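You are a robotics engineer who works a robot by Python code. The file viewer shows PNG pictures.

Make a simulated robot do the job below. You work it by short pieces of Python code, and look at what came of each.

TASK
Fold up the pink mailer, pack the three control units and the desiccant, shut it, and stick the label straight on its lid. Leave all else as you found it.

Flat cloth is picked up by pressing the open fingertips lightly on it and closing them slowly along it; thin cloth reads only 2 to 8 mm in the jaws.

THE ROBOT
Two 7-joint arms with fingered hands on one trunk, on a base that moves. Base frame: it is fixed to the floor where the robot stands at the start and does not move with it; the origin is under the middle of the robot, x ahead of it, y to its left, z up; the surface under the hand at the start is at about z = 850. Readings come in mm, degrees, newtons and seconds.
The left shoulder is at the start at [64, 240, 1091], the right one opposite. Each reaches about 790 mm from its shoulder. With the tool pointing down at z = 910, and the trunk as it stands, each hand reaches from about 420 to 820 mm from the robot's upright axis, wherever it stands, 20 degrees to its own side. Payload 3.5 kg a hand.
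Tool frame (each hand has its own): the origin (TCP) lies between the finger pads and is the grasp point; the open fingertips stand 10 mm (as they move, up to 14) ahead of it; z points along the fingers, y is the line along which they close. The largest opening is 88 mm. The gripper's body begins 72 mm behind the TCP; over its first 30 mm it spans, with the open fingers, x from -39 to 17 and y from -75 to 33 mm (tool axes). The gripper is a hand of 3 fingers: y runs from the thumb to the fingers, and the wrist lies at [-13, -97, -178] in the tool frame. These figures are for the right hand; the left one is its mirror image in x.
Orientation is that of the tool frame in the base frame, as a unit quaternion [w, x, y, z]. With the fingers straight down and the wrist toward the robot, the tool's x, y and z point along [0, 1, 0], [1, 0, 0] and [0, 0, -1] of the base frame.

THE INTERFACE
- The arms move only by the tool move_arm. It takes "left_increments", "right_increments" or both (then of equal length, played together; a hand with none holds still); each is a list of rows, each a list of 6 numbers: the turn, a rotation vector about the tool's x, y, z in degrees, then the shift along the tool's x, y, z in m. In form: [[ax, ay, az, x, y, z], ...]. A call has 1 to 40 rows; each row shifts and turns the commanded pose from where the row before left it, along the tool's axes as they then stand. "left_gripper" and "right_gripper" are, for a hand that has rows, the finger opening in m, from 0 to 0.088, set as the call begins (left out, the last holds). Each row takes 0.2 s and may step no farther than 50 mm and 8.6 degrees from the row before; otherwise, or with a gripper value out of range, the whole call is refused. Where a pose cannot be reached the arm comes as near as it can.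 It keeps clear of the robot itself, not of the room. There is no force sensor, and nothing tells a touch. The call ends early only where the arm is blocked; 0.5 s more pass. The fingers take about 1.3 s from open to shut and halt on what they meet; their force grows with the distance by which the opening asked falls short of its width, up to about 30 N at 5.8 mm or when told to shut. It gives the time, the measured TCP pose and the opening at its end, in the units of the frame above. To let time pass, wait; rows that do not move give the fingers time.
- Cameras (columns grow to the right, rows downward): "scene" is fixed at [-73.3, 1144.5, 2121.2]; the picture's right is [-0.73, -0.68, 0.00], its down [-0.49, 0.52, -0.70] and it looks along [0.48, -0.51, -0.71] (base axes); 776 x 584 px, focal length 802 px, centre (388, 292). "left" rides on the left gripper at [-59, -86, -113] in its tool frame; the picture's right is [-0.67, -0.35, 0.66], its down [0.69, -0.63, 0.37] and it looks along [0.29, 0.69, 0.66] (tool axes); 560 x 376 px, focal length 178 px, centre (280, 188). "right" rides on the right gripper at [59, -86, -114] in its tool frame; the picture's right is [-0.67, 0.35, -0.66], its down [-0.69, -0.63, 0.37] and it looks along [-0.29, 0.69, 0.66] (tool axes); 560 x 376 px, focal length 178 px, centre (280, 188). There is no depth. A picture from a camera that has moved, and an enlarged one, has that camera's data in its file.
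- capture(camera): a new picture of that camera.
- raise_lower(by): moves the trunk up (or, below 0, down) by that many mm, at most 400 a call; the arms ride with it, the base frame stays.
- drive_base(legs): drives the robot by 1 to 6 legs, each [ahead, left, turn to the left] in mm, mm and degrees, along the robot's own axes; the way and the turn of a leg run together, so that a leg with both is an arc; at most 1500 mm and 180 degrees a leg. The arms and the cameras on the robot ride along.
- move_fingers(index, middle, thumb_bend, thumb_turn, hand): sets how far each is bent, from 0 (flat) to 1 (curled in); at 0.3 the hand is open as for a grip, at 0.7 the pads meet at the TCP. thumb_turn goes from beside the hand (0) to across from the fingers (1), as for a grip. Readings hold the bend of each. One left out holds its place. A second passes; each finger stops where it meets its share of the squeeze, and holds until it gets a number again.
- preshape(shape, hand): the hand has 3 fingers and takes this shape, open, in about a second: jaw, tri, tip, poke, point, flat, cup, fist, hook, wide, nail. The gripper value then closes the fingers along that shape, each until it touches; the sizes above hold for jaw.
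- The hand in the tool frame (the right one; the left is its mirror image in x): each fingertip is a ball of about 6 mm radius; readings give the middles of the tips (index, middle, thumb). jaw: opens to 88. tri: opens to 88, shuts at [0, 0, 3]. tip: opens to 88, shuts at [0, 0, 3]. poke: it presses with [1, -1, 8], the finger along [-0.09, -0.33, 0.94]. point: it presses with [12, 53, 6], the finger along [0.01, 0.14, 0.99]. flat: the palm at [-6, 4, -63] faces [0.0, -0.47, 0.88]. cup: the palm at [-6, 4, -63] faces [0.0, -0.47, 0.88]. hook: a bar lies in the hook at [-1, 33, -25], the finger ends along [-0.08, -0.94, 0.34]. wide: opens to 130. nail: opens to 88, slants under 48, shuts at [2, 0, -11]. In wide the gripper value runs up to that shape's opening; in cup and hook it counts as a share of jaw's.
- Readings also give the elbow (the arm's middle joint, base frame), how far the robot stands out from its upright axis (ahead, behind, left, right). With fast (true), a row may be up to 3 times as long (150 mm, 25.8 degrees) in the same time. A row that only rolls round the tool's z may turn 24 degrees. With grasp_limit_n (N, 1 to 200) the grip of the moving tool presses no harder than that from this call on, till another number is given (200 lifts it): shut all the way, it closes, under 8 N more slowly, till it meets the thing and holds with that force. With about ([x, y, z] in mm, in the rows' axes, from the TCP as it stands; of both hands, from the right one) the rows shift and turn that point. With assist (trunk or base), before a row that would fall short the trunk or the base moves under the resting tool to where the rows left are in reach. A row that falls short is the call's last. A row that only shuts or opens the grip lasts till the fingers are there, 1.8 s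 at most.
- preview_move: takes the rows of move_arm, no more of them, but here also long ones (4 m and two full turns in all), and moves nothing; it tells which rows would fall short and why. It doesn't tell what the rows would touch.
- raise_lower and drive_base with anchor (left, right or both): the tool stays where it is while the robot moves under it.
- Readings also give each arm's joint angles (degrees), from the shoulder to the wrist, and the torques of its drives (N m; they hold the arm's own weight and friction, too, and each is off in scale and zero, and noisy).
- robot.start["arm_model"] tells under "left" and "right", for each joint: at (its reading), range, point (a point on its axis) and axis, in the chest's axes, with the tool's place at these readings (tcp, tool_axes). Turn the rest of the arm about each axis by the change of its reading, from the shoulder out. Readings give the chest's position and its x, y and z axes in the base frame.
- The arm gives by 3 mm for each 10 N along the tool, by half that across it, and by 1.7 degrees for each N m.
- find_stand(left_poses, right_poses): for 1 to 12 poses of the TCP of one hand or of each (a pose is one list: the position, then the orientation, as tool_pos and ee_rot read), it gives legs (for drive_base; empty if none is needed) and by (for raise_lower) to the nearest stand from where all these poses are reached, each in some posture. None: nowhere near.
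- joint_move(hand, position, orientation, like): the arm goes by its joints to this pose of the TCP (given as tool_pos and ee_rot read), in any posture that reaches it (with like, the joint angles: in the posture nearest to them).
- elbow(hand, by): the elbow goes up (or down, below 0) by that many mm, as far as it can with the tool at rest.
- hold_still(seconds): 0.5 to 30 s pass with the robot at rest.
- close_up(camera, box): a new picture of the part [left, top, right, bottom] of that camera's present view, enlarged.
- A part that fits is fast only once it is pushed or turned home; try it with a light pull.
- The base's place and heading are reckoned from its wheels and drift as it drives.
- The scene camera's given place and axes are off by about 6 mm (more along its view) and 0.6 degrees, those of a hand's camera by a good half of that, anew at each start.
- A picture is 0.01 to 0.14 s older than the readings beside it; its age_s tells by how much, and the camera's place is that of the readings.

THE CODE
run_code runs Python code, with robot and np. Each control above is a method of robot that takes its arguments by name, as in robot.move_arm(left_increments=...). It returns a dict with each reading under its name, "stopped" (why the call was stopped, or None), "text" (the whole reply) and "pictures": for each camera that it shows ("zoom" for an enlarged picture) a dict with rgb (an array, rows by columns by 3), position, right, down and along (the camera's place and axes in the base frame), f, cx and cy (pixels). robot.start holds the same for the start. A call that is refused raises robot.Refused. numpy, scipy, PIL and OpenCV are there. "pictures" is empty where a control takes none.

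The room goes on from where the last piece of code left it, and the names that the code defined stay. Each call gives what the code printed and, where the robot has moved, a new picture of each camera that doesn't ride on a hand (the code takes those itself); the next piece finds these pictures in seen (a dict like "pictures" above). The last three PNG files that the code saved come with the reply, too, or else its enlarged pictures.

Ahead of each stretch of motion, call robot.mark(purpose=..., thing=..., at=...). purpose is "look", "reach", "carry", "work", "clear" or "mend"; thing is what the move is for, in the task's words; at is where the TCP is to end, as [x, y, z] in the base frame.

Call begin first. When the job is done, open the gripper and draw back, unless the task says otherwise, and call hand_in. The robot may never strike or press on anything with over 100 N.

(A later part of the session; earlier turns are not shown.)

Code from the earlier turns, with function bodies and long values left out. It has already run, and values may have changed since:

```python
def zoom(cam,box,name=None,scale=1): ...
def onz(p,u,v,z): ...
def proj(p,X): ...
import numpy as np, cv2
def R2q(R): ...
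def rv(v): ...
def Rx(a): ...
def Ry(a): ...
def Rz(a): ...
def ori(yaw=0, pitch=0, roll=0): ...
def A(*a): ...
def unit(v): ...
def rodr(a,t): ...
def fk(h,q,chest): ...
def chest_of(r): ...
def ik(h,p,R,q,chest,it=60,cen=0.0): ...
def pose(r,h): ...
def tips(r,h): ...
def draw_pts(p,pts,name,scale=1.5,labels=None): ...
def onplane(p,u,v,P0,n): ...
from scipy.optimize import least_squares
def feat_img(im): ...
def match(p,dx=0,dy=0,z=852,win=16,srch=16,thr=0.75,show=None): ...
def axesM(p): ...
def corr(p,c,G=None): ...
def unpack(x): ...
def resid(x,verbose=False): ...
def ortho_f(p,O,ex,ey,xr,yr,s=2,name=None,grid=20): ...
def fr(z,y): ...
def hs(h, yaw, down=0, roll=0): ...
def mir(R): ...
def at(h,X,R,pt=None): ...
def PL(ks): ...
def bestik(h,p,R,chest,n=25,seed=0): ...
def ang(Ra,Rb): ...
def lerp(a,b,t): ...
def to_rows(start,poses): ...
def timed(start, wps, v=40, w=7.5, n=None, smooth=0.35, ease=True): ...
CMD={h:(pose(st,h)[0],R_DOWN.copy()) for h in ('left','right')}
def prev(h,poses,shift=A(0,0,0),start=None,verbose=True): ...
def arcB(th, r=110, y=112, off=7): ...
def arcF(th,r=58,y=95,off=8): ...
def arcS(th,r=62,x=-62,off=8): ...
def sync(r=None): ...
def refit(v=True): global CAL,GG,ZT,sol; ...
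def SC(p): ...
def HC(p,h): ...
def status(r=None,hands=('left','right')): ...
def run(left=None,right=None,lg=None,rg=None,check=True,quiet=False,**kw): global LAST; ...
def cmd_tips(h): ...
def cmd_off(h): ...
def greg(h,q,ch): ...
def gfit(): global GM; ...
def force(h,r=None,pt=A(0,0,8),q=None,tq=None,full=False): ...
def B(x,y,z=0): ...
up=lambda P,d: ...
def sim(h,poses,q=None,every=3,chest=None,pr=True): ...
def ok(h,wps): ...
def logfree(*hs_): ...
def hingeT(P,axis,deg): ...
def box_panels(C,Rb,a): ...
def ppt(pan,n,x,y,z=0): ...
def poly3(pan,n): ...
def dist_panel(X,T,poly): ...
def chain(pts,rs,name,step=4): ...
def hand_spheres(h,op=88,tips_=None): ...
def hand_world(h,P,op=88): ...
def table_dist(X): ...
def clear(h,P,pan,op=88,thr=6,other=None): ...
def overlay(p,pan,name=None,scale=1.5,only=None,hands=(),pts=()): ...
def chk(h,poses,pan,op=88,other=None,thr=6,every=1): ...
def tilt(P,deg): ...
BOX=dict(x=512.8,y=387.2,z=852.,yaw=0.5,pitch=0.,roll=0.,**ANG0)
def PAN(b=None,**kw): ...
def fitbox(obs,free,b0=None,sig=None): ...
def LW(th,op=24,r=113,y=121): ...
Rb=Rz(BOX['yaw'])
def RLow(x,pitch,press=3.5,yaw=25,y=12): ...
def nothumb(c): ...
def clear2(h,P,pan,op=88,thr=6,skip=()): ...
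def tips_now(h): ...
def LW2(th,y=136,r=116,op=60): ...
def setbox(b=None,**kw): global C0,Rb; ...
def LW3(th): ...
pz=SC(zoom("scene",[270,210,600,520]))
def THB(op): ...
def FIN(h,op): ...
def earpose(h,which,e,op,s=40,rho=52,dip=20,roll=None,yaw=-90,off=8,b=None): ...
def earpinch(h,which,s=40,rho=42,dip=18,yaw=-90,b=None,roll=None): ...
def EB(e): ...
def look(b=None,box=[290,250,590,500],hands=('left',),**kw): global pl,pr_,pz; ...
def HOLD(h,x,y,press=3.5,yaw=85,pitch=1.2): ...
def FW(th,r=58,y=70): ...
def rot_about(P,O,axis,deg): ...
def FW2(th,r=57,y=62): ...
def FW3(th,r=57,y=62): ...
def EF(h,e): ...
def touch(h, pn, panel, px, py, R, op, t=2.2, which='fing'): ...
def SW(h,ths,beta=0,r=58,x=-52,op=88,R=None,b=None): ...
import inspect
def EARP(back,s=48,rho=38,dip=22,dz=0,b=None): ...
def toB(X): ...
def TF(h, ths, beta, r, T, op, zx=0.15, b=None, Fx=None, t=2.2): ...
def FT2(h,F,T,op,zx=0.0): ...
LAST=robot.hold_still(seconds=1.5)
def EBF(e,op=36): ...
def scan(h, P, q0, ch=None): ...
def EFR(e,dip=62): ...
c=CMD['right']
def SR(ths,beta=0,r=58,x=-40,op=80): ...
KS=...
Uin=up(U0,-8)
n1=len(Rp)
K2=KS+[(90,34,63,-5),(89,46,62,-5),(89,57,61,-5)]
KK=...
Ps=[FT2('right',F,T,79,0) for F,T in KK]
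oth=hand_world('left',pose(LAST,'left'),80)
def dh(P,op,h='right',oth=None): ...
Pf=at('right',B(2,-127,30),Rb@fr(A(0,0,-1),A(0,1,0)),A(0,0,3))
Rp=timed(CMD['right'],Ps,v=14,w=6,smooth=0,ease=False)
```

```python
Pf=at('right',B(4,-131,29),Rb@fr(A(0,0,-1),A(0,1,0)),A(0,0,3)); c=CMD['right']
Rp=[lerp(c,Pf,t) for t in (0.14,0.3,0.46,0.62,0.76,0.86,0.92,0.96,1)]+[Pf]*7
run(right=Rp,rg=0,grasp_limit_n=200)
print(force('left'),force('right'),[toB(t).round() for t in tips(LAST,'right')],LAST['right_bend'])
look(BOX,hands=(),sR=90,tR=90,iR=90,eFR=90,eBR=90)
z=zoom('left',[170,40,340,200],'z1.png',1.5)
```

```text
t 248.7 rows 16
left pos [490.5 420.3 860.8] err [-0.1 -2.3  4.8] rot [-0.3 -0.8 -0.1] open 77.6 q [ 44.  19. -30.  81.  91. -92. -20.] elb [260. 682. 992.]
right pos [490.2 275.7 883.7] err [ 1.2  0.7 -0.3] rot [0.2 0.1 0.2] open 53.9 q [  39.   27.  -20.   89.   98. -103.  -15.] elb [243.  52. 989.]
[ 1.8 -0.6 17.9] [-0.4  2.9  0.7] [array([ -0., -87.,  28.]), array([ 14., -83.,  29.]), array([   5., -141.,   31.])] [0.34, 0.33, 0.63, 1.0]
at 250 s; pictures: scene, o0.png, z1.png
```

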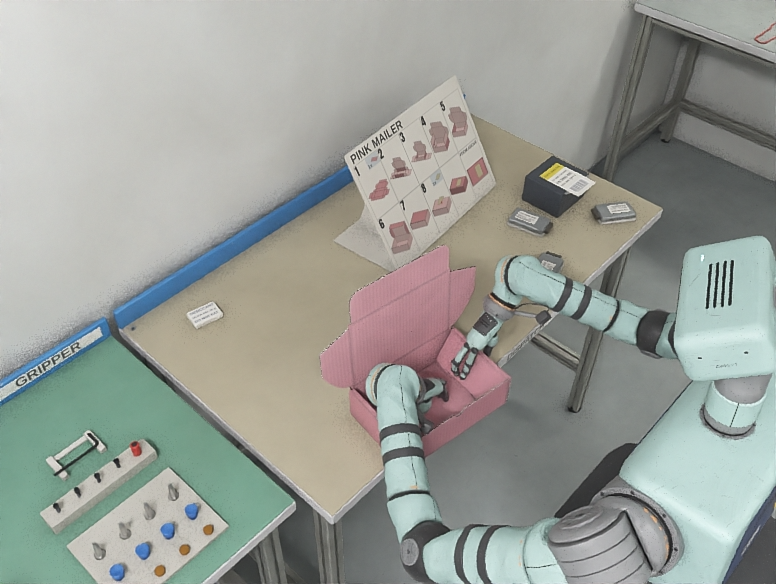

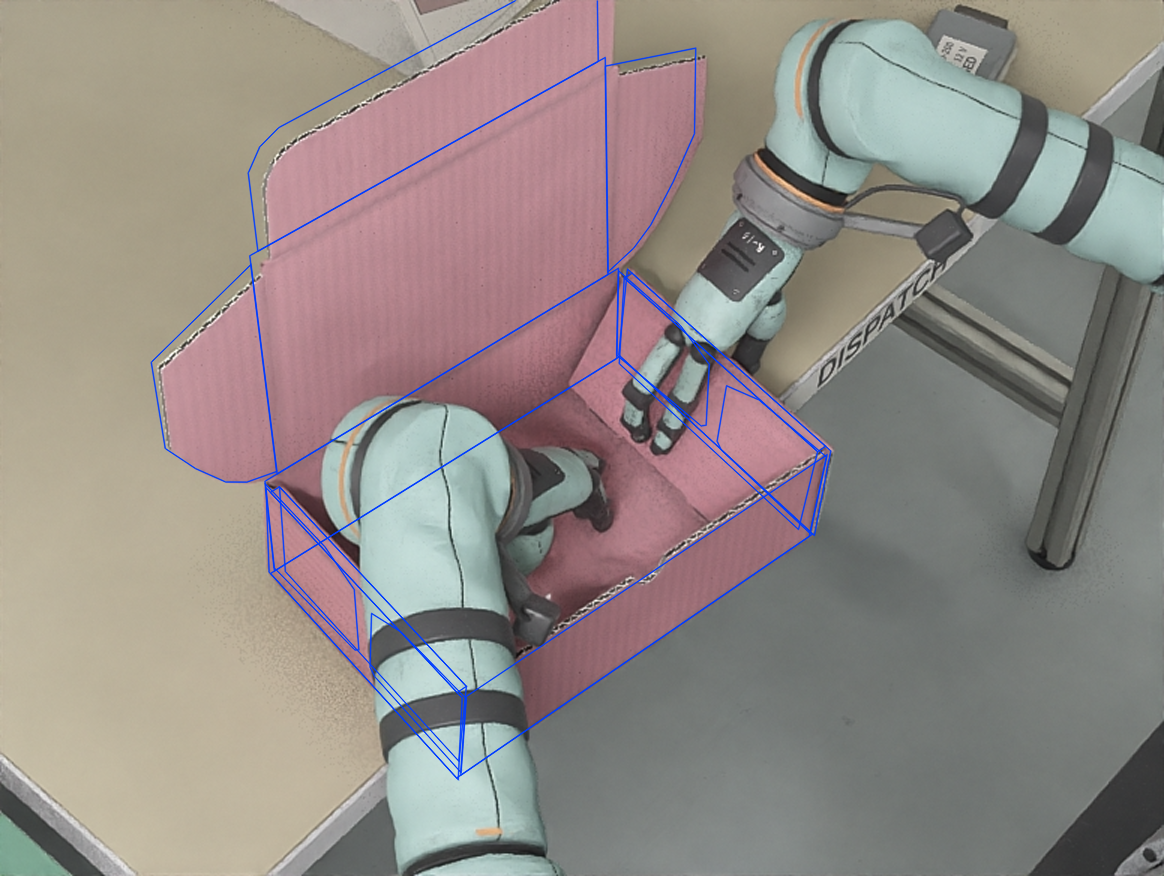

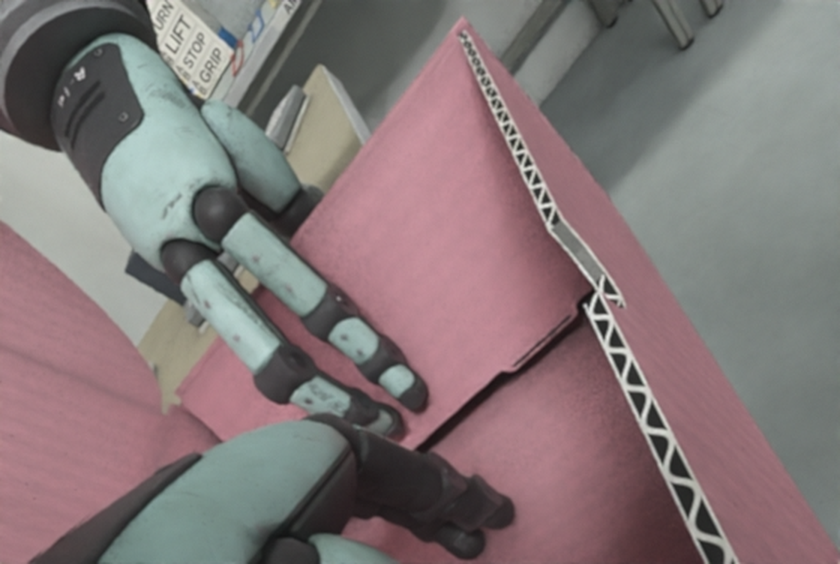

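```python
LAST=robot.move_fingers(index=0.78,middle=0.78,hand='right'); status()
print(force('left'),force('right'),[toB(t).round() for t in tips(LAST,'right')],LAST['right_bend'])
look(BOX,hands=(),sR=90,tR=90,iR=90,eFR=90,eBR=90)
z=zoom('left',[170,40,340,200],'z1.png',1.5)
```

```text
left pos [490.6 420.4 860.5] err [ 0.  -2.2  4.5] rot [-0.3 -0.8 -0.2] open 77.6 q [ 44.  19. -30.  81.  91. -92. -20.] elb [260. 682. 992.]
right pos [491.1 278.5 883.6] err [ 2.1  3.5 -0.4] rot [0.2 0.2 0.4] open 42.0 q [  39.   26.  -20.   89.   98. -103.  -15.] elb [242.  53. 989.]
[ 1.7 -2.3 17.9] [ 0.5  9.3 -0.4] [array([  0., -82.,  29.]), array([  16., -104.,   30.]), array([   6., -138.,   31.])] [0.33, 0.56, 0.63, 1.0]
at 254 s; pictures: scene, o0.png, z1.png
```

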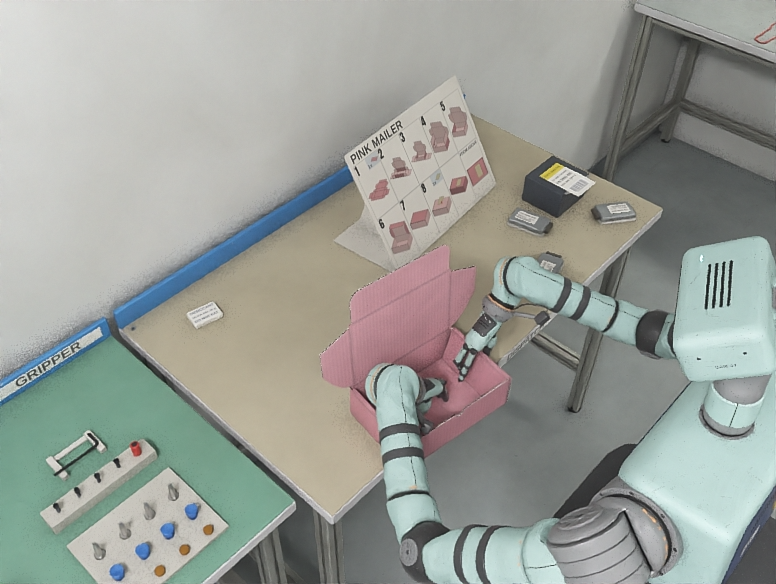

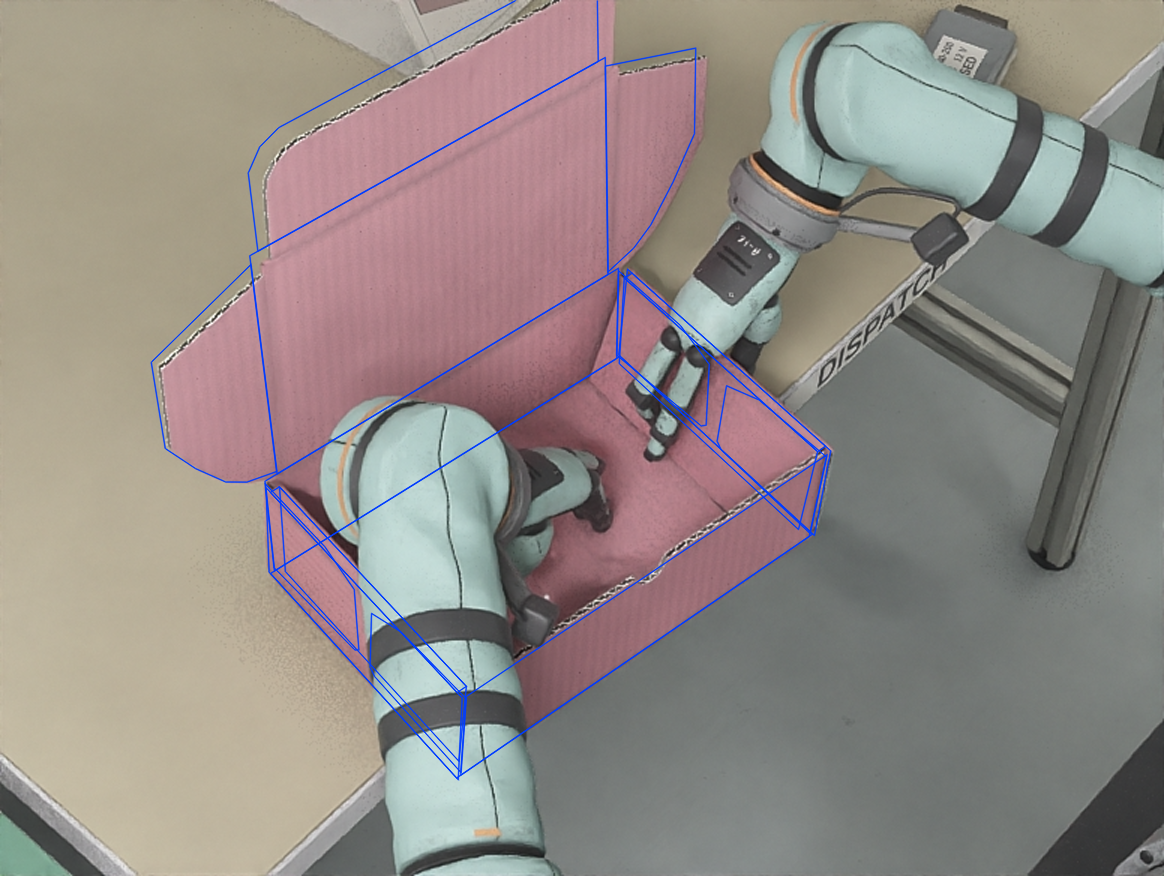

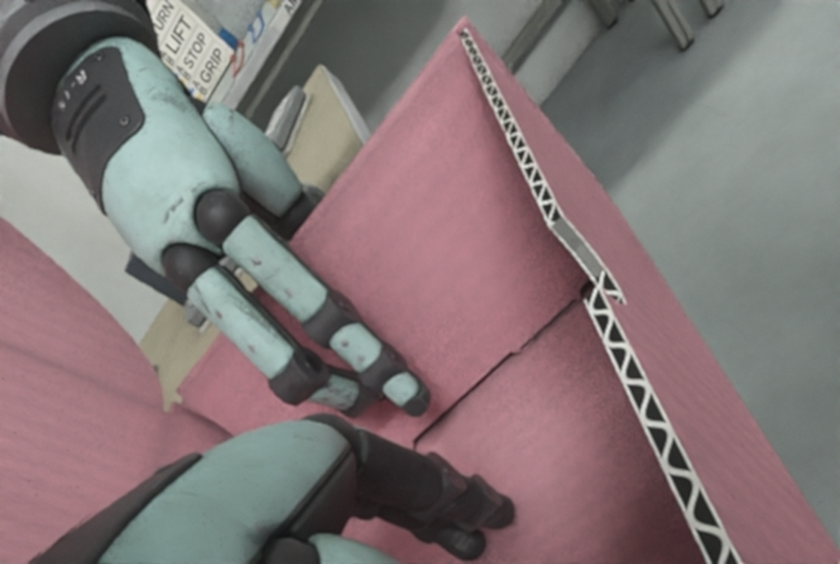

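```python
c=CMD['right']
Rp=[(c[0]+Rb@A(0,-d,0),c[1]) for d in (0,0,1,2,3,4,4,4,4)]
run(right=Rp,rg=0,grasp_limit_n=200)
print(force('left'),force('right'),[toB(t).round() for t in tips(LAST,'right')],LAST['right_bend'])
z=zoom('left',[170,40,340,200],'z1.png',1.5)
z=zoom('scene',[400,320,520,420],'z2.png',1.5)
```

```text
t 257.8 rows 9
left pos [491.4 419.1 860.9] err [ 0.8 -3.5  4.9] rot [-0.3 -0.8 -0.1] open 77.7 q [ 44.  19. -30.  81.  91. -92. -20.] elb [260. 683. 991.]
right pos [489.7 270.7 884.3] err [ 1.2 -0.3  0.3] rot [0.4 0.1 0.2] open 20.5 q [  38.   27.  -20.   89.   98. -103.  -16.] elb [240.  50. 989.]
[ 1.7  0.4 17.9] [-0.1 -1.9  0.4] [array([  -0., -107.,   30.]), array([  14., -106.,   30.]), array([   5., -135.,   31.])] [0.5, 0.5, 0.76, 1.0]
at 258 s; pictures: scene, z1.png, z2.png
```

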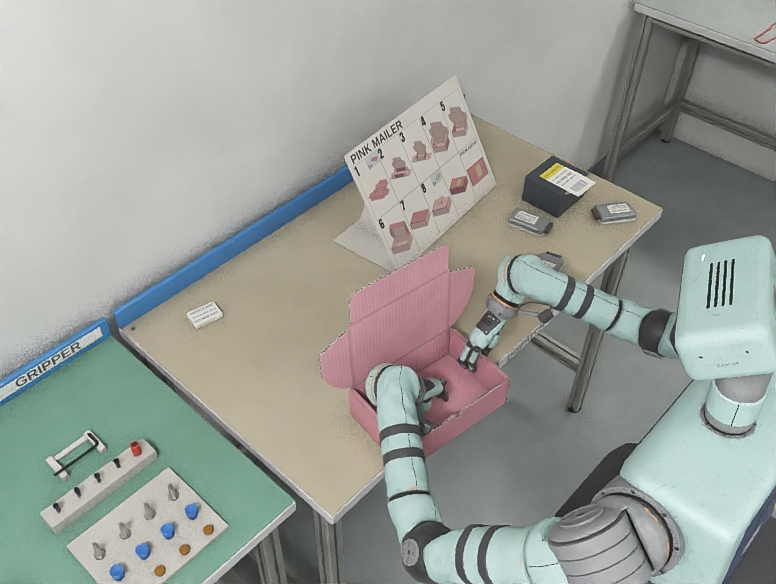

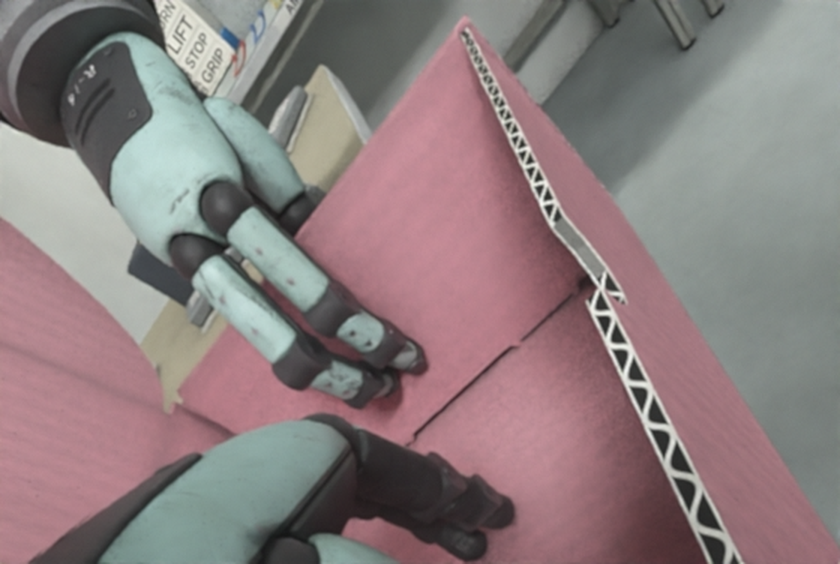

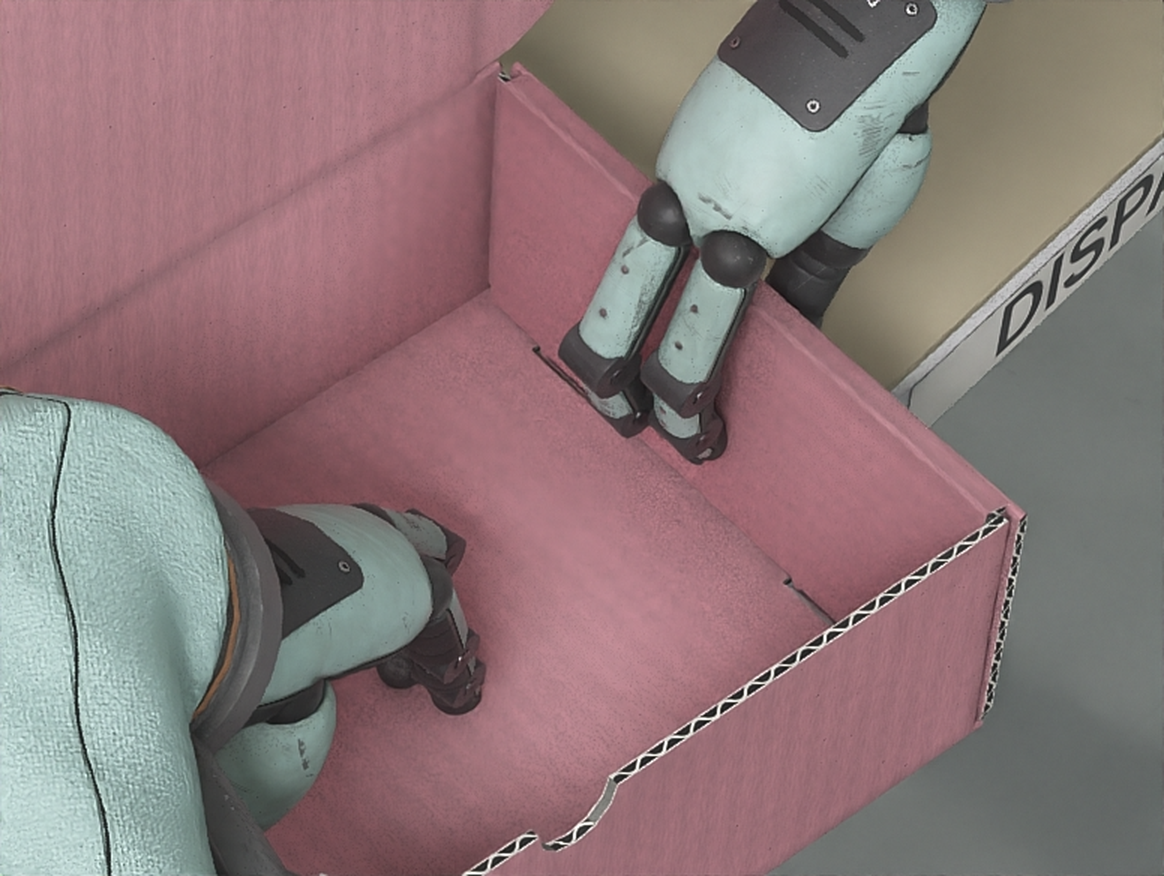

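```python
c=CMD['right']
Rp=[(c[0]+Rb@A(0,-d,0),c[1]) for d in (1,2,3,4,5,5,5,5)]
run(right=Rp)
print(force('left'),force('right'),[toB(t).round() for t in tips(LAST,'right')],LAST['right_bend'])
z=zoom('left',[170,40,340,200],'z1.png',1.5)
z=zoom('scene',[400,320,520,420],'z2.png',1.5)
```

```text
t 262.8 rows 8
left pos [491.5 419.3 860.5] err [ 0.9 -3.3  4.5] rot [ 0.1 -0.6 -0.1] open 77.7 q [ 45.  19. -30.  81.  91. -92. -20.] elb [259. 682. 994.]
right pos [488.9 266.9 883.5] err [ 1.1  0.8 -0.5] rot [0.2 0.1 0.2] open 10.7 q [  38.   28.  -20.   90.   99. -103.  -16.] elb [238.  45. 987.]
[ 0.9  1.7 18.1] [ 2.2 -1.3 -2.1] [array([   0., -117.,   29.]), array([  15., -116.,   29.]), array([   5., -132.,   32.])] [0.56, 0.55, 0.7, 1.0]
at 263 s; pictures: scene, z1.png, z2.png
```

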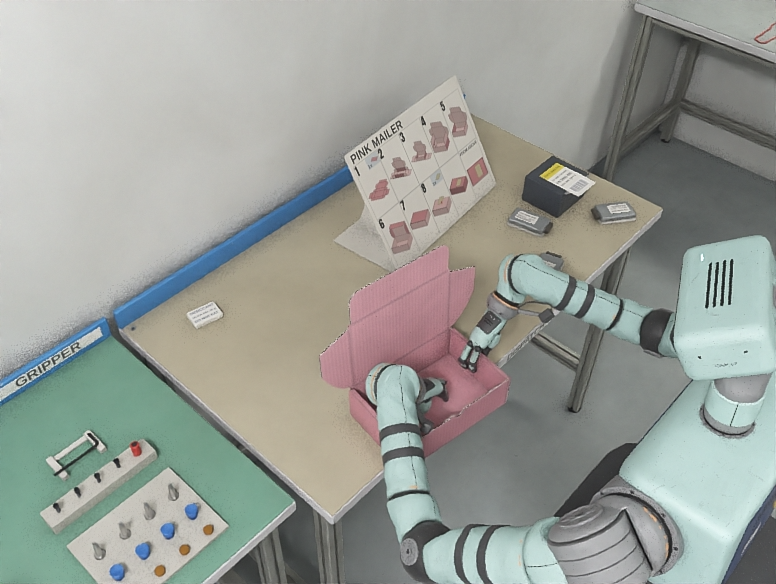

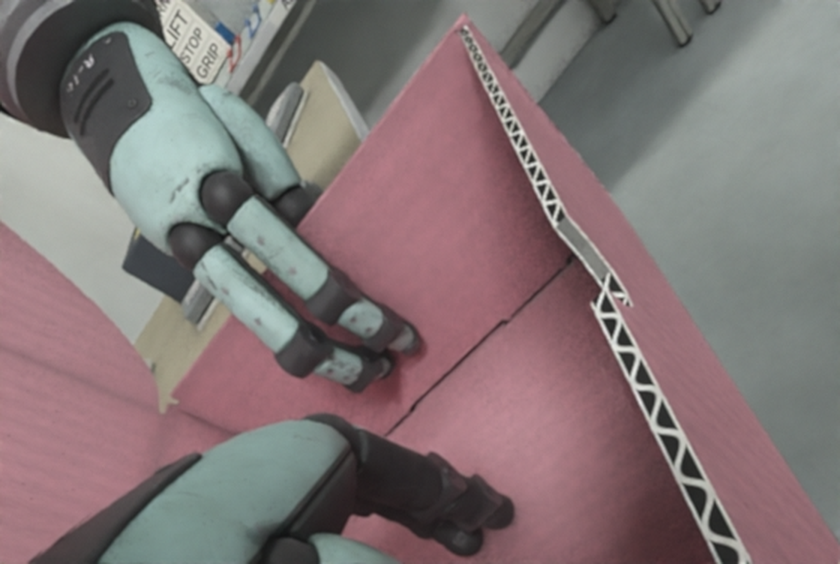

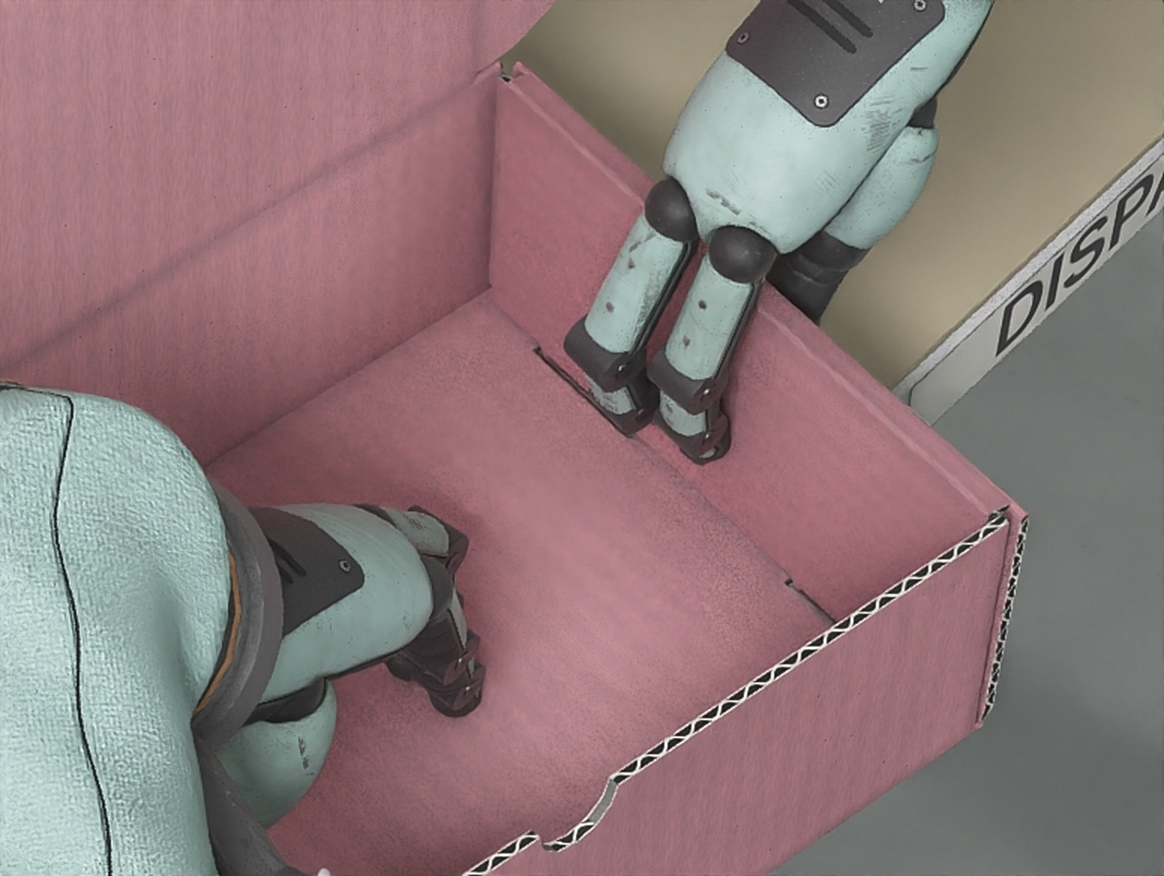

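```python
c=CMD['right']
run(right=[(c[0]+Rb@A(0,0,-d),c[1]) for d in (2,4,5,5)])
print(force('left'),force('right'))
print(LAST['text'][LAST['text'].find('chest'):][:700])
zA=SC(zoom('scene',[495,145,655,265],'z1.png',1.5)); zB=SC(zoom('scene',[170,285,250,345],'z2.png',1.0)); zC=SC(zoom('scene',[400,320,520,420],'z0.png',1.2))
```

```text
t 266.1 rows 4
left pos [491.2 418.6 860.6] err [ 0.6 -4.   4.6] rot [-0.1 -0.8 -0.1] open 77.7 q [ 44.  19. -30.  81.  91. -92. -20.] elb [260. 680. 993.]
right pos [488.2 266.  882.5] err [ 0.4 -0.1  3.5] rot [0.5 0.1 0.2] open 10.6 q [  38.   28.  -19.   90.   99. -102.  -16.] elb [238.  48. 985.]
[ 2.6 -0.3 18.3] [ 1.3 -1.5  7.7]
chest position: [-2.9, 389.0, 1199.7]
chest axes: [[0.9961, 0.0076, -0.0879], [-0.0075, 1.0, 0.001], [0.0879, -0.0003, 0.9961]]
at 267 s; pictures: scene, z1.png, z2.png, z0.png
```

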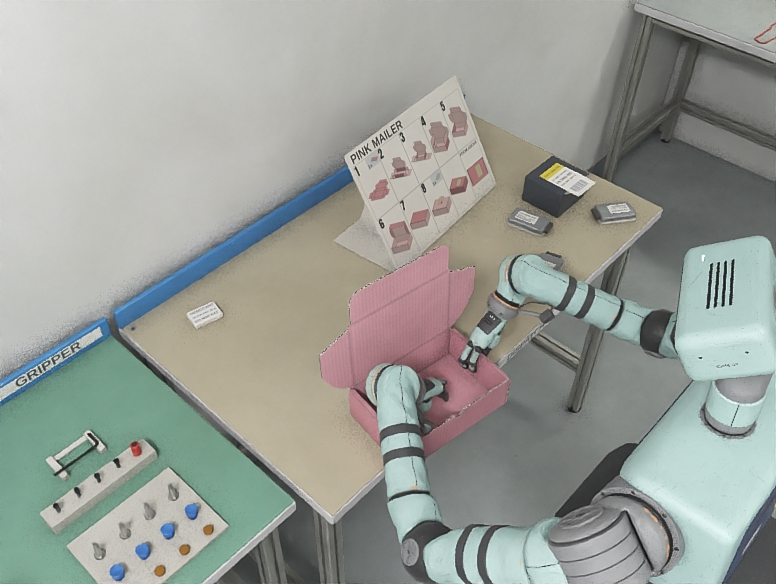

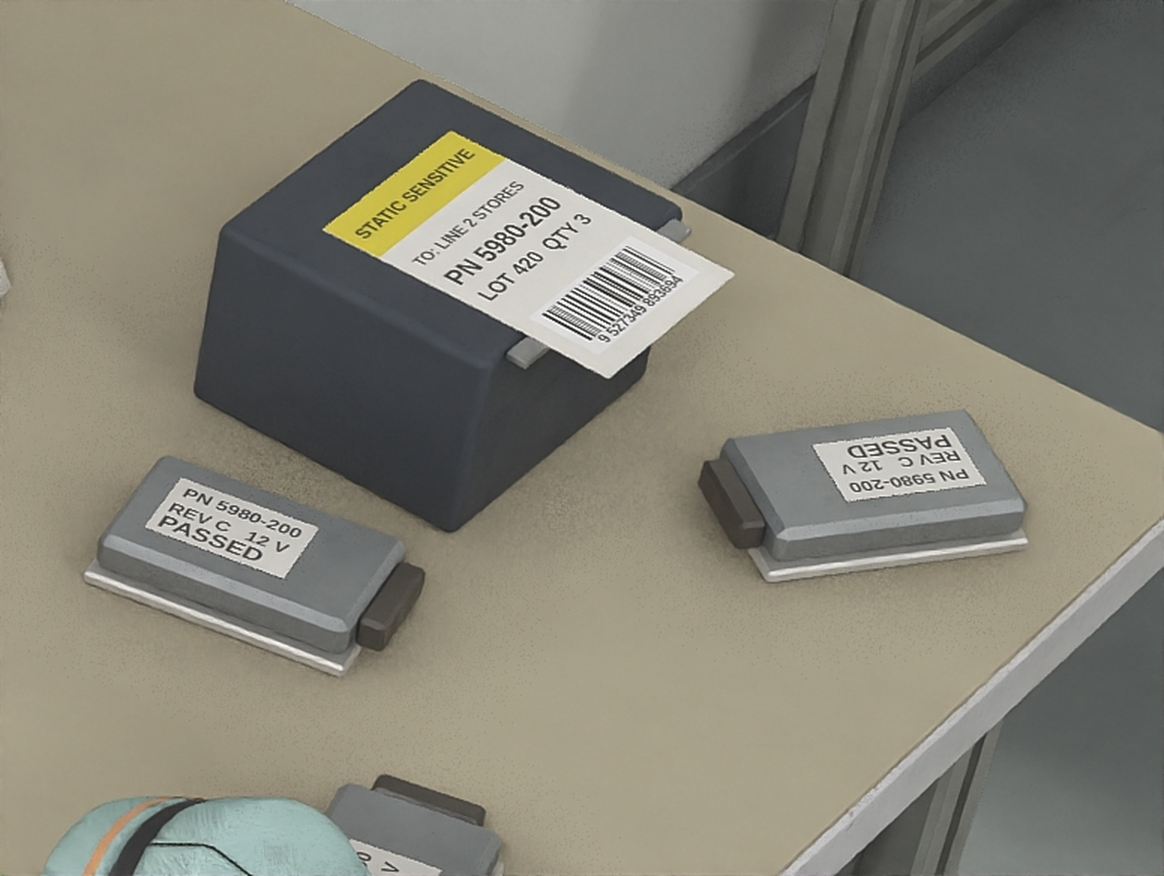

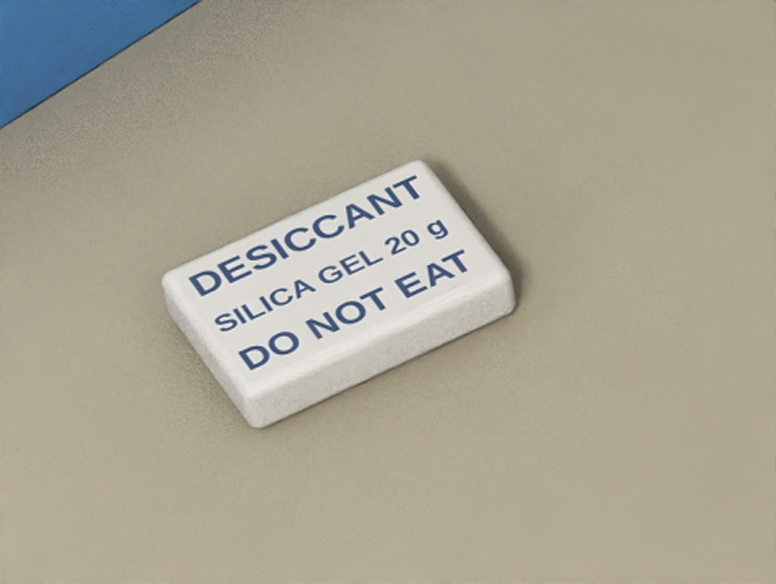

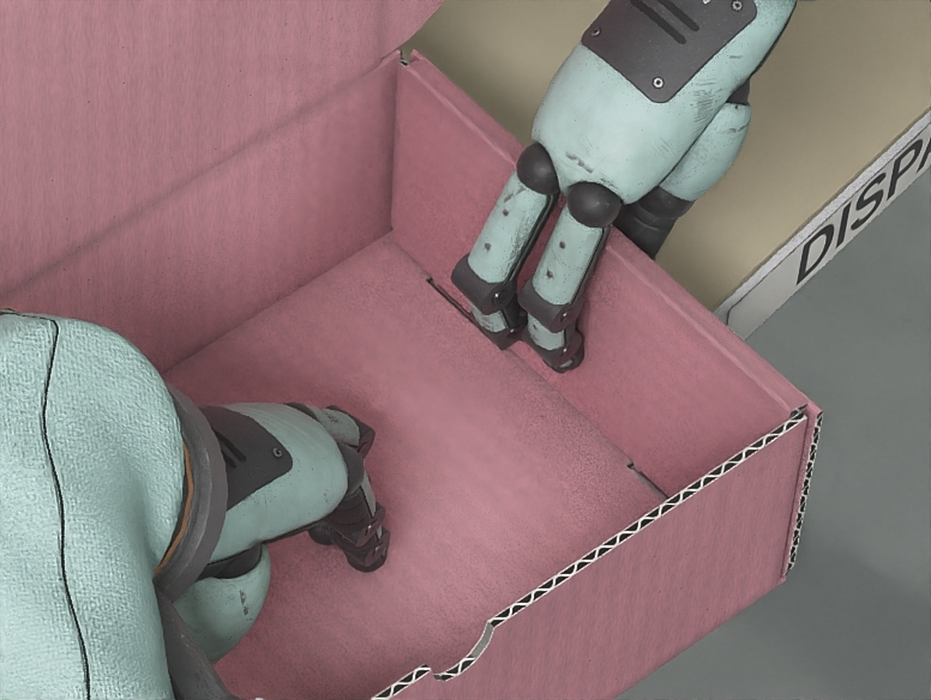

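```python
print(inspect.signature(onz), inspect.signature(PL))
TZ=850.4
def oz(p,u,v,z,sc=1.5): return onz(p,u/sc,v/sc,z)
def fitrect(p,sc,pts,x0,fix={}):
    # pts: (sx,sy,level,u,v); level 0 = bottom, 1 = top (inset by ins)
    names=['cx','cy','yaw','L','W','H']
    def X(x,sx,sy,lv,ins): return A(x[0],x[1],TZ+lv*x[5])+Rz(x[2])@A(sx*(x[3]/2-ins),sy*(x[4]/2-ins),0)
    def res(x): return np.r_[np.concatenate([proj(p,X(x,sx,sy,lv,ins))-A(u,v)/sc for sx,sy,lv,ins,u,v in pts]),[(x[names.index(k)]-v)*10 for k,v in fix.items()]]
    s=least_squares(res,x0); print(dict(zip(names,s.x.round(1))),s.fun.round(1)); return s.x
try:
    for nm_,pts in dict(u2=[(84,580),(342,676)],u3=[(768,583),(1028,548)]).items():
        Q=[oz(zA,u,v,TZ) for u,v in pts]; print(nm_,[q.round(1) for q in Q],np.linalg.norm(Q[1]-Q[0]))
except Exception as e: print('err',e)
print([k for k in LAST.keys()])
print({k:v for k,v in LAST.items() if 'stands' in k or 'robot' in k or 'base' in k})
```

```text
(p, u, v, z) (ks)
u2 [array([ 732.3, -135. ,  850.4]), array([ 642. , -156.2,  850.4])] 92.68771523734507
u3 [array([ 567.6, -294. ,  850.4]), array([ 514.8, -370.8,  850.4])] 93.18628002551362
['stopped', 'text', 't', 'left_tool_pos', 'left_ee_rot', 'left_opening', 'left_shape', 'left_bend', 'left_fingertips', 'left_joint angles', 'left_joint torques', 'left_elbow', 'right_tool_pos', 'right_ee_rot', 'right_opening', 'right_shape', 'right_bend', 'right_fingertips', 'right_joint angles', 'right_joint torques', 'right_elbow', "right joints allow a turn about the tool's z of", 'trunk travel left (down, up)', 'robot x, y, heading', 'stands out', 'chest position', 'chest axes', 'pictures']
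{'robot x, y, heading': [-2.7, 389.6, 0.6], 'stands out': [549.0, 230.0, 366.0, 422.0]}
at 267 s; pictures: none, as the robot has not moved
```

```python
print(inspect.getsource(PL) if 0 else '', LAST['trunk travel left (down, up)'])
# unit frames: x toward the connector end
u2=fitrect(zA,1.5,[(-1,-1,0,0,84,580),(1,-1,0,0,342,676),(-1,1,1,3,165,458),(1,1,1,3,402,542),(1,-1,1,3,346,619),(-1,-1,1,3,106,532)],[690,-170,193,93,55,20])
u3=fitrect(zA,1.5,[(1,1,0,0,768,583),(-1,1,0,0,1028,548),(1,-1,1,3,734,439),(-1,-1,1,3,964,411),(-1,1,1,3,1016,498),(1,1,1,3,780,527)],[560,-350,55,93,55,20])
ds=fitrect(zB,1.0,[(-1,1,0,0,256,430),(-1,-1,0,0,516,311),(-1,1,1,0,250,398),(-1,-1,1,0,512,277),(1,-1,1,0,421,158),(1,1,1,0,162,277)],[1010,555,-15,45,65,13])
disp=fitrect(zA,1.5,[(-1,1,0,0,452,534),(1,1,0,0,192,392),(-1,1,1,0,489,364),(1,1,1,0,220,230),(1,-1,1,0,419,78),(-1,-1,1,0,684,210)],[700,-300,10,120,100,80])
for z_ in (925,930,935):
    Q=[oz(zA,u,v,z_) for u,v in [(322,229),(453,130),(735,273),(608,379)]]; print(z_,[q[:2].round(1).tolist() for q in Q],[round(np.linalg.norm(Q[i]-Q[(i+1)%4]),1) for i in range(4)])
print(oz(zA,425,570,TZ+15),oz(zA,383,628,TZ+15))
```

```text
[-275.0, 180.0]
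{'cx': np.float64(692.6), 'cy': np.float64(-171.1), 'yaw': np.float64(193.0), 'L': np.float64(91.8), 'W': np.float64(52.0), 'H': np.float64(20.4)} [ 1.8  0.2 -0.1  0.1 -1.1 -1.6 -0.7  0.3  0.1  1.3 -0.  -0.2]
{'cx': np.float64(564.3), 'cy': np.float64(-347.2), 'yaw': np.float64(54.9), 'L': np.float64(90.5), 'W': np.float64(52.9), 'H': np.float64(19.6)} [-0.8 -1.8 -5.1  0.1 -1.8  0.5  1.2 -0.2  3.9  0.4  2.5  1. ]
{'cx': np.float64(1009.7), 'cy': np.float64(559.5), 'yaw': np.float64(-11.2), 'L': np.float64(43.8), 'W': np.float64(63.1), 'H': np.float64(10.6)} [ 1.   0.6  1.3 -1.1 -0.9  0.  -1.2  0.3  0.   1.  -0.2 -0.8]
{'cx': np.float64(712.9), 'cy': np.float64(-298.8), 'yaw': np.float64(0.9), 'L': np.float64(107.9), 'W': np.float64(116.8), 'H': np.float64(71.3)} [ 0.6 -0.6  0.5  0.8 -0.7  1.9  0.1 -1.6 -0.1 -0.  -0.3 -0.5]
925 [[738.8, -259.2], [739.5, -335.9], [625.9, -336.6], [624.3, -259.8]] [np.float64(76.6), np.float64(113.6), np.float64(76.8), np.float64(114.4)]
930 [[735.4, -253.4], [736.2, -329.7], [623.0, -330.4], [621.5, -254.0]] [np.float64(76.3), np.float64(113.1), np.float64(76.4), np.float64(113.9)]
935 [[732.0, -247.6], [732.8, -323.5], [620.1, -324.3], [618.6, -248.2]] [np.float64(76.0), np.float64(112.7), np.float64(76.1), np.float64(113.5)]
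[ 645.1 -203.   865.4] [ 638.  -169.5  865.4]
at 267 s; pictures: none, as the robot has not moved
```

```python
Q=[oz(pz,888,111,TZ),oz(pz,970,136,TZ),oz(pz,940,12,TZ+20),oz(pz,1013,32,TZ+20)]; print([q.round(1) for q in Q])
d=unit(Q[1]-Q[0]); ax=A(d[1],-d[0],0); ax*=np.sign(ax@(Q[2]-Q[0])); c1=(Q[0]+Q[1])/2+ax*46; y1=np.degrees(np.arctan2(ax[1],ax[0])); print(c1,y1)
UN={1:(c1[:2],y1),2:(u2[:2],u2[2]),3:(u3[:2],u3[2])}
def G(xy,yaw,z=864,pitch=0): return (A(xy[0],xy[1],z),ori(yaw,pitch))
gr={1:G(c1,y1+90),2:G(u2,u2[2]-90),3:G(u3,u3[2]-90)}
print({k:(v[0].round(),v[1][:,1].round(2)) for k,v in gr.items()})
gd=G(ds,ds[2],858); 
def fs(L,R_):
    kw={}
    if L: kw['left_poses']=PL(L)
    if R_: kw['right_poses']=PL(R_)
    r=robot.find_stand(**kw); return r['text'].replace('\n',' | ')[:260]
for bx,by in ((580,330),(600,230),(680,330)):
    drops=[G((bx+5,by+d),88,866) for d in (-68,0,68)]
    print(bx,by,'units',fs([],list(gr.values())+drops))
    print('   all',fs([gd,G((bx,by),0,885)],list(gr.values())+drops))
print('des',fs([gd],[]))
print('des tilt',fs([(gd[0],ori(ds[2],35))],[]), ori(0,35)[:,2])
```

```text
[array([577.4, -11.5, 850.4]), array([526.2, -29.9, 850.4]), array([598.3, -91.8, 870.4]), array([ 552.8, -109.5,  870.4])]
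[567.4 -64.  850.4] -70.24862997871642
{1: (array([567., -64., 864.]), array([0.9, 0.3, 0. ])), 2: (array([ 693., -171.,  864.]), array([-0.2,  1. ,  0. ])), 3: (array([ 564., -347.,  864.]), array([ 0.8, -0.6,  0. ]))}
580 330 units legs: [[300.0, -150.0, 0.0]] | by: 0.0
   all legs: None | by: None
600 230 units legs: [[300.0, -150.0, 0.0]] | by: 0.0
   all legs: [[300.0, -150.0, 0.0], [0.0, 0.0, -15.0]] | by: 0.0
680 330 units legs: [[300.0, -150.0, 0.0]] | by: 0.0
   all legs: None | by: None
des legs: [[225.0, 150.0, 0.0], [0.0, 0.0, -30.0]] | by: -200.0
des tilt legs: [[225.0, 75.0, 0.0], [0.0, 0.0, -15.0]] | by: -200.0 [ 0.6  0.  -0.8]
at 270 s; pictures: scene
```

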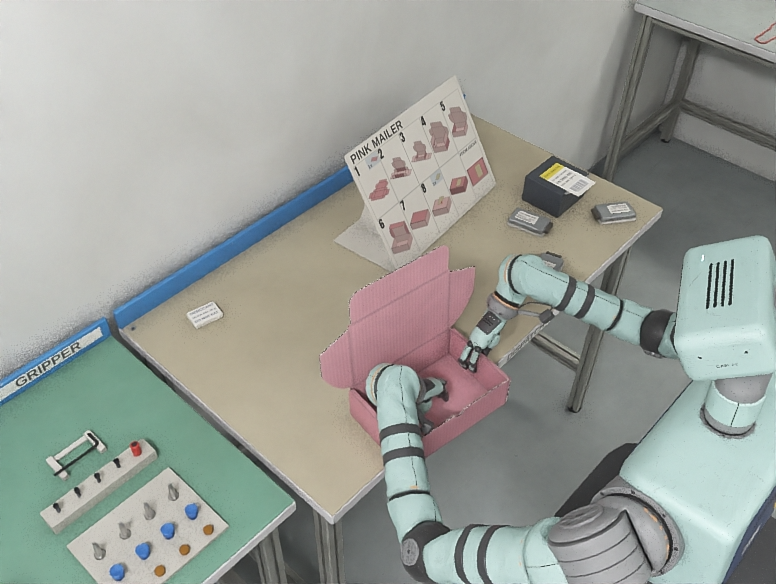

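```python
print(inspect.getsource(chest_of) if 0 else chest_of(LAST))
def chest_at(x,y,hd,r=None):
    r=r or LAST; p,R=chest_of(r); bx,by,bh=r['robot x, y, heading']; D=Rz(hd-bh)
    return (A(x,y,0)+D@(p-A(bx,by,0)),D@R)
def best(h,P,ch,q0=None):
    out=[]
    for q0 in ([q0] if q0 is not None else ([40,30,-25,85,95,-90,-15],[45,45,-30,80,85,-80,60],[30,40,-20,100,60,-80,90])):
        q=np.array(q0,float)
        for s in range(3): q,e,ea,pts=ik(h,P[0],P[1],q,ch,15,0)
        out.append((round(e+abs(ea) if np.isscalar(ea) else e),q.round().astype(int).tolist(),pts[3].round().astype(int).tolist()))
    return min(out,key=lambda o:(o[0]>1,o[1][5]>0,o[0]))
bx,by=585,230
drops=[G((bx+5,by+d),88,866) for d in (-68,68)]
for st in ((200,200,-15),(240,220,-15),(240,250,-25),(270,230,-15)):
    ch=chest_at(*st); print(st)
    for k,P in list(gr.items())+[('d-',drops[0]),('d+',drops[1])]: print('  R',k,best('right',P,ch))
    for k,P in (('des',gd),('des20',(gd[0],ori(ds[2],20))),('drop',G((bx,by),-60,885)),('drop',G((bx,by),-88,885))): print('  L',k,best('left',P,ch))
```

```text
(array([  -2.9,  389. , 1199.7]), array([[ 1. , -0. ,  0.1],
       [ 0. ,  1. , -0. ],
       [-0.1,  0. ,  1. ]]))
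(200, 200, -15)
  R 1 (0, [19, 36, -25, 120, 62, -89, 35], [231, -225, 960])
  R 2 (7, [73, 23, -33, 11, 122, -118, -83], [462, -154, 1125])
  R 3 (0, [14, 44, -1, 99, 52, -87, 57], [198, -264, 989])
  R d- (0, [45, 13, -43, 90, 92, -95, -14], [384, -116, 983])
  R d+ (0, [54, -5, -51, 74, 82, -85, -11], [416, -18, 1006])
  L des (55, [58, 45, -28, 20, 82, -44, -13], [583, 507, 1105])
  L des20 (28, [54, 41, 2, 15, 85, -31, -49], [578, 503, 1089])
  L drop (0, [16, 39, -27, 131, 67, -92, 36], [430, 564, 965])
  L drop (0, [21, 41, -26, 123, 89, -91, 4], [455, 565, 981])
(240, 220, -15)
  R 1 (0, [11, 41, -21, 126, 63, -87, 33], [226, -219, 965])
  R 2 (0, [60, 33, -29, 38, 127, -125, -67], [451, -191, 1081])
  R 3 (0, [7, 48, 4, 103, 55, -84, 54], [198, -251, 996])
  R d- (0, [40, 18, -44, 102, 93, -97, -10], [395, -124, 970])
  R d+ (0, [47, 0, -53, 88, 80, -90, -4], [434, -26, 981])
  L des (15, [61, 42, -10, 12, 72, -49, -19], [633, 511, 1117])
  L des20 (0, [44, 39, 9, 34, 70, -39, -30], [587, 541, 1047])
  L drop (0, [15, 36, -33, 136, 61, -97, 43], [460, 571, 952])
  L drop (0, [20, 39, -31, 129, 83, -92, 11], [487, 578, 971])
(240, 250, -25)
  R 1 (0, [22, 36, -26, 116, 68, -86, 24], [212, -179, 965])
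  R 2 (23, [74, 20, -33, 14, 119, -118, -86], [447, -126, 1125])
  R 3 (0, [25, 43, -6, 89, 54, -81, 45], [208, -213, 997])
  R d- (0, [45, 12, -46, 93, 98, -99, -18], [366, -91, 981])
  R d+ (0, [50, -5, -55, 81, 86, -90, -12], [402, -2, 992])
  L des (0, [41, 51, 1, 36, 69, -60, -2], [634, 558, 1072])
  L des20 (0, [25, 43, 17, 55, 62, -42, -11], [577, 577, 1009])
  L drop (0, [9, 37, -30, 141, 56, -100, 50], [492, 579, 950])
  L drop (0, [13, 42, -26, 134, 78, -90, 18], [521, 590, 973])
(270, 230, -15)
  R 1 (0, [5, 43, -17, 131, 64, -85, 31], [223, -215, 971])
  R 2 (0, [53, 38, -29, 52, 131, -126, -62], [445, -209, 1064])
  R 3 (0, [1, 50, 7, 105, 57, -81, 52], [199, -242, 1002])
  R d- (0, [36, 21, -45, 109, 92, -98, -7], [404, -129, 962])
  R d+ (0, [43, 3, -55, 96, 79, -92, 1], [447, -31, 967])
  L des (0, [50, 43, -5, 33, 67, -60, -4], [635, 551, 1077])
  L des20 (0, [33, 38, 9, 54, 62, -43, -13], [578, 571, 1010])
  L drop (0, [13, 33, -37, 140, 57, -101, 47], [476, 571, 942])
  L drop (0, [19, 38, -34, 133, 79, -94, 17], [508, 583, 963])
at 270 s; pictures: none, as the robot has not moved
```

```python
pz=SC(zoom('scene',[290,250,590,500]))
b=fitbox([(zC,1.2,[('back',156.5,-125.3,402,52),('front',-156.5,-125.3,800,410),('floor',58,-122,428,278),('floor',-28,-122,631,465),('floor',-81.7,-128,786,580)]),(pz,1.5,[('floor',81.7,128,270,574)])],['x','y','yaw','back','front'],{**BOX,'sR':90,'tR':90,'iR':90,'eFR':90,'eBR':90},sig={'back':3,'front':3}); setbox(b)
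cR=CMD['right']; cL=CMD['left']
def boxmove(P,b0,b1):
    D=Rz(b1[2]-b0[2]); return (A(b1[0],b1[1],0)+D@(P[0]-A(b0[0],b0[1],0)),D@P[1])
b0=(BOX['x'],BOX['y'],BOX['yaw'])
R0=up(cR,4.5); Rm=boxmove(R0,b0,(560,345,-1)); R1=boxmove(R0,b0,(592,232,1.5))
LN=(A(400,790,1010),ori(-45,10))
Lp=timed(cL,[(cL[0]+A(0,0,60),cL[1]),(cL[0]+A(-6,30,118),cL[1]),LN],v=45,w=7)
Rp=[lerp(cR,R0,0.5),R0,R0,R0]+timed(R0,[Rm,R1],v=24,w=5)
print(len(Lp),len(Rp)); _=sim('left',Lp,every=4); _=sim('right',Rp,every=4)
print(ok('right',Rp),ok('left',Lp))
```

```text
{'x': 504.9, 'y': 406.1, 'yaw': -8.0, 'back': 88.4, 'front': 91.5} res [-0.4  0.1  0.3 -0.1  1.6  0.6  1.   0.1 -1.2 -1.2 -1.1  0.1]
12 14
0 [ 46.  20. -30.  81.  94. -93. -18.] elb [ 265.  687. 1001.] 
4 [ 44.  41. -24. 103. 109. -98.  -1.] elb [ 247.  789. 1044.] 
8 [ 18.  61.   1. 113. 115. -88.  -5.] elb [ 119.  886. 1063.] 
11 [  1.  64.  20. 109. 121. -86. -10.] elb [  49.  903. 1073.] 
0 [  38.   28.  -21.   89.   98. -101.  -16.] elb [238.  42. 989.] 
4 [ 41.  30. -23.  86. 101. -99. -19.] elb [ 246.   34. 1001.] 
8 [  53.   31.  -21.   57.  110. -105.  -41.] elb [ 291.   47. 1049.] 
12 [  71.   30.  -17.   12.  109. -108.  -71.] elb [ 338.   76. 1132.] 
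13 [  71.   31.  -16.   11.  108. -108.  -72.] elb [ 338.   72. 1134.] ERR 4
right hand would fall short: row 14 (row 14: the arm is stretched; short by 10.0 mm and 0.0 degrees; the last pose is in reach with the trunk moved by every row is in reach
at 272 s; pictures: scene, 444_zoom.png
```

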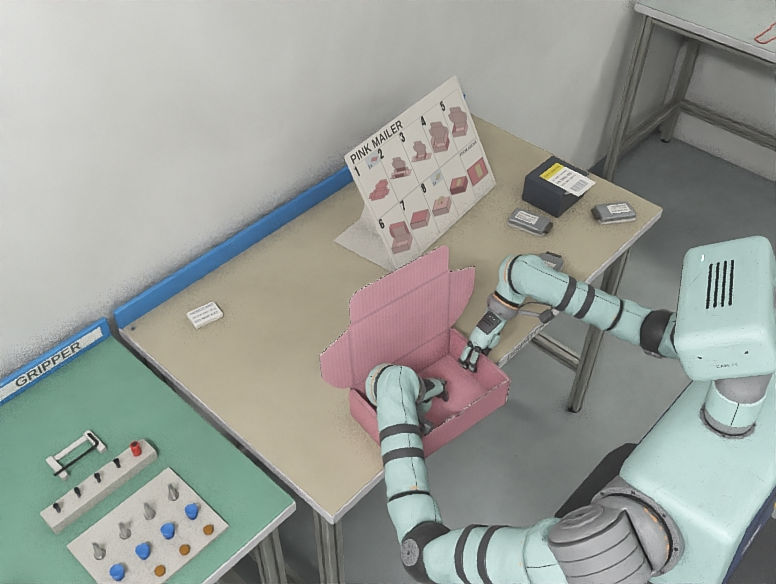

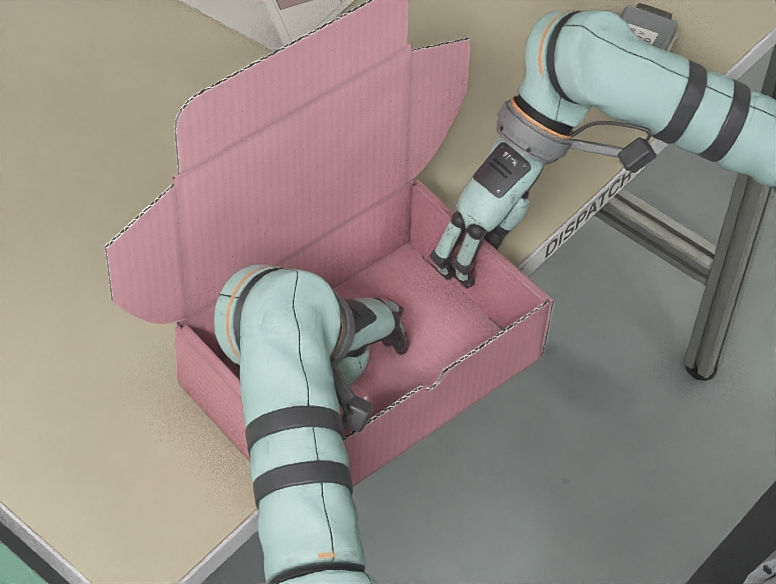

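```python
Rm=boxmove(R0,b0,(552,350,-2)); R1=boxmove(R0,b0,(578,235,0.5))
Rp=[lerp(cR,R0,0.5),R0,R0,R0]+timed(R0,[Rm,R1],v=24,w=5)
LN=(A(400,770,1010),ori(-45,10))
Lp=timed(cL,[(cL[0]+A(0,0,60),cL[1]),(cL[0]+A(-6,30,118),cL[1]),LN],v=45,w=7)
print(ok('right',Rp))
robot.mark(purpose='carry',thing='pink mailer',at=list(R1[0]))
run(Lp,Rp)
logfree('left')
setbox(BOX,x=578,y=235,yaw=0.5)
look(BOX,box=[330,200,630,450],hands=('right',))
```

```text
every row is in reach
t 278.1 rows 14
left pos [ 397.9  769.9 1006.6] err [-2.1 -0.1 -3.4] rot [-0.2 -0.5  0.2] open 84.9 q [  3.  56.  22. 114. 117. -93.  -3.] elb [  54.  888. 1039.]
right pos [582.6  97.  882.8] err [ 0.8  3.  -0.7] rot [-0.1 -0.   0. ] open 10.8 q [  59.   34.  -12.   35.  111. -114.  -57.] elb [ 309.   39. 1088.]
at 278 s; pictures: scene, o0.png, r.png
```

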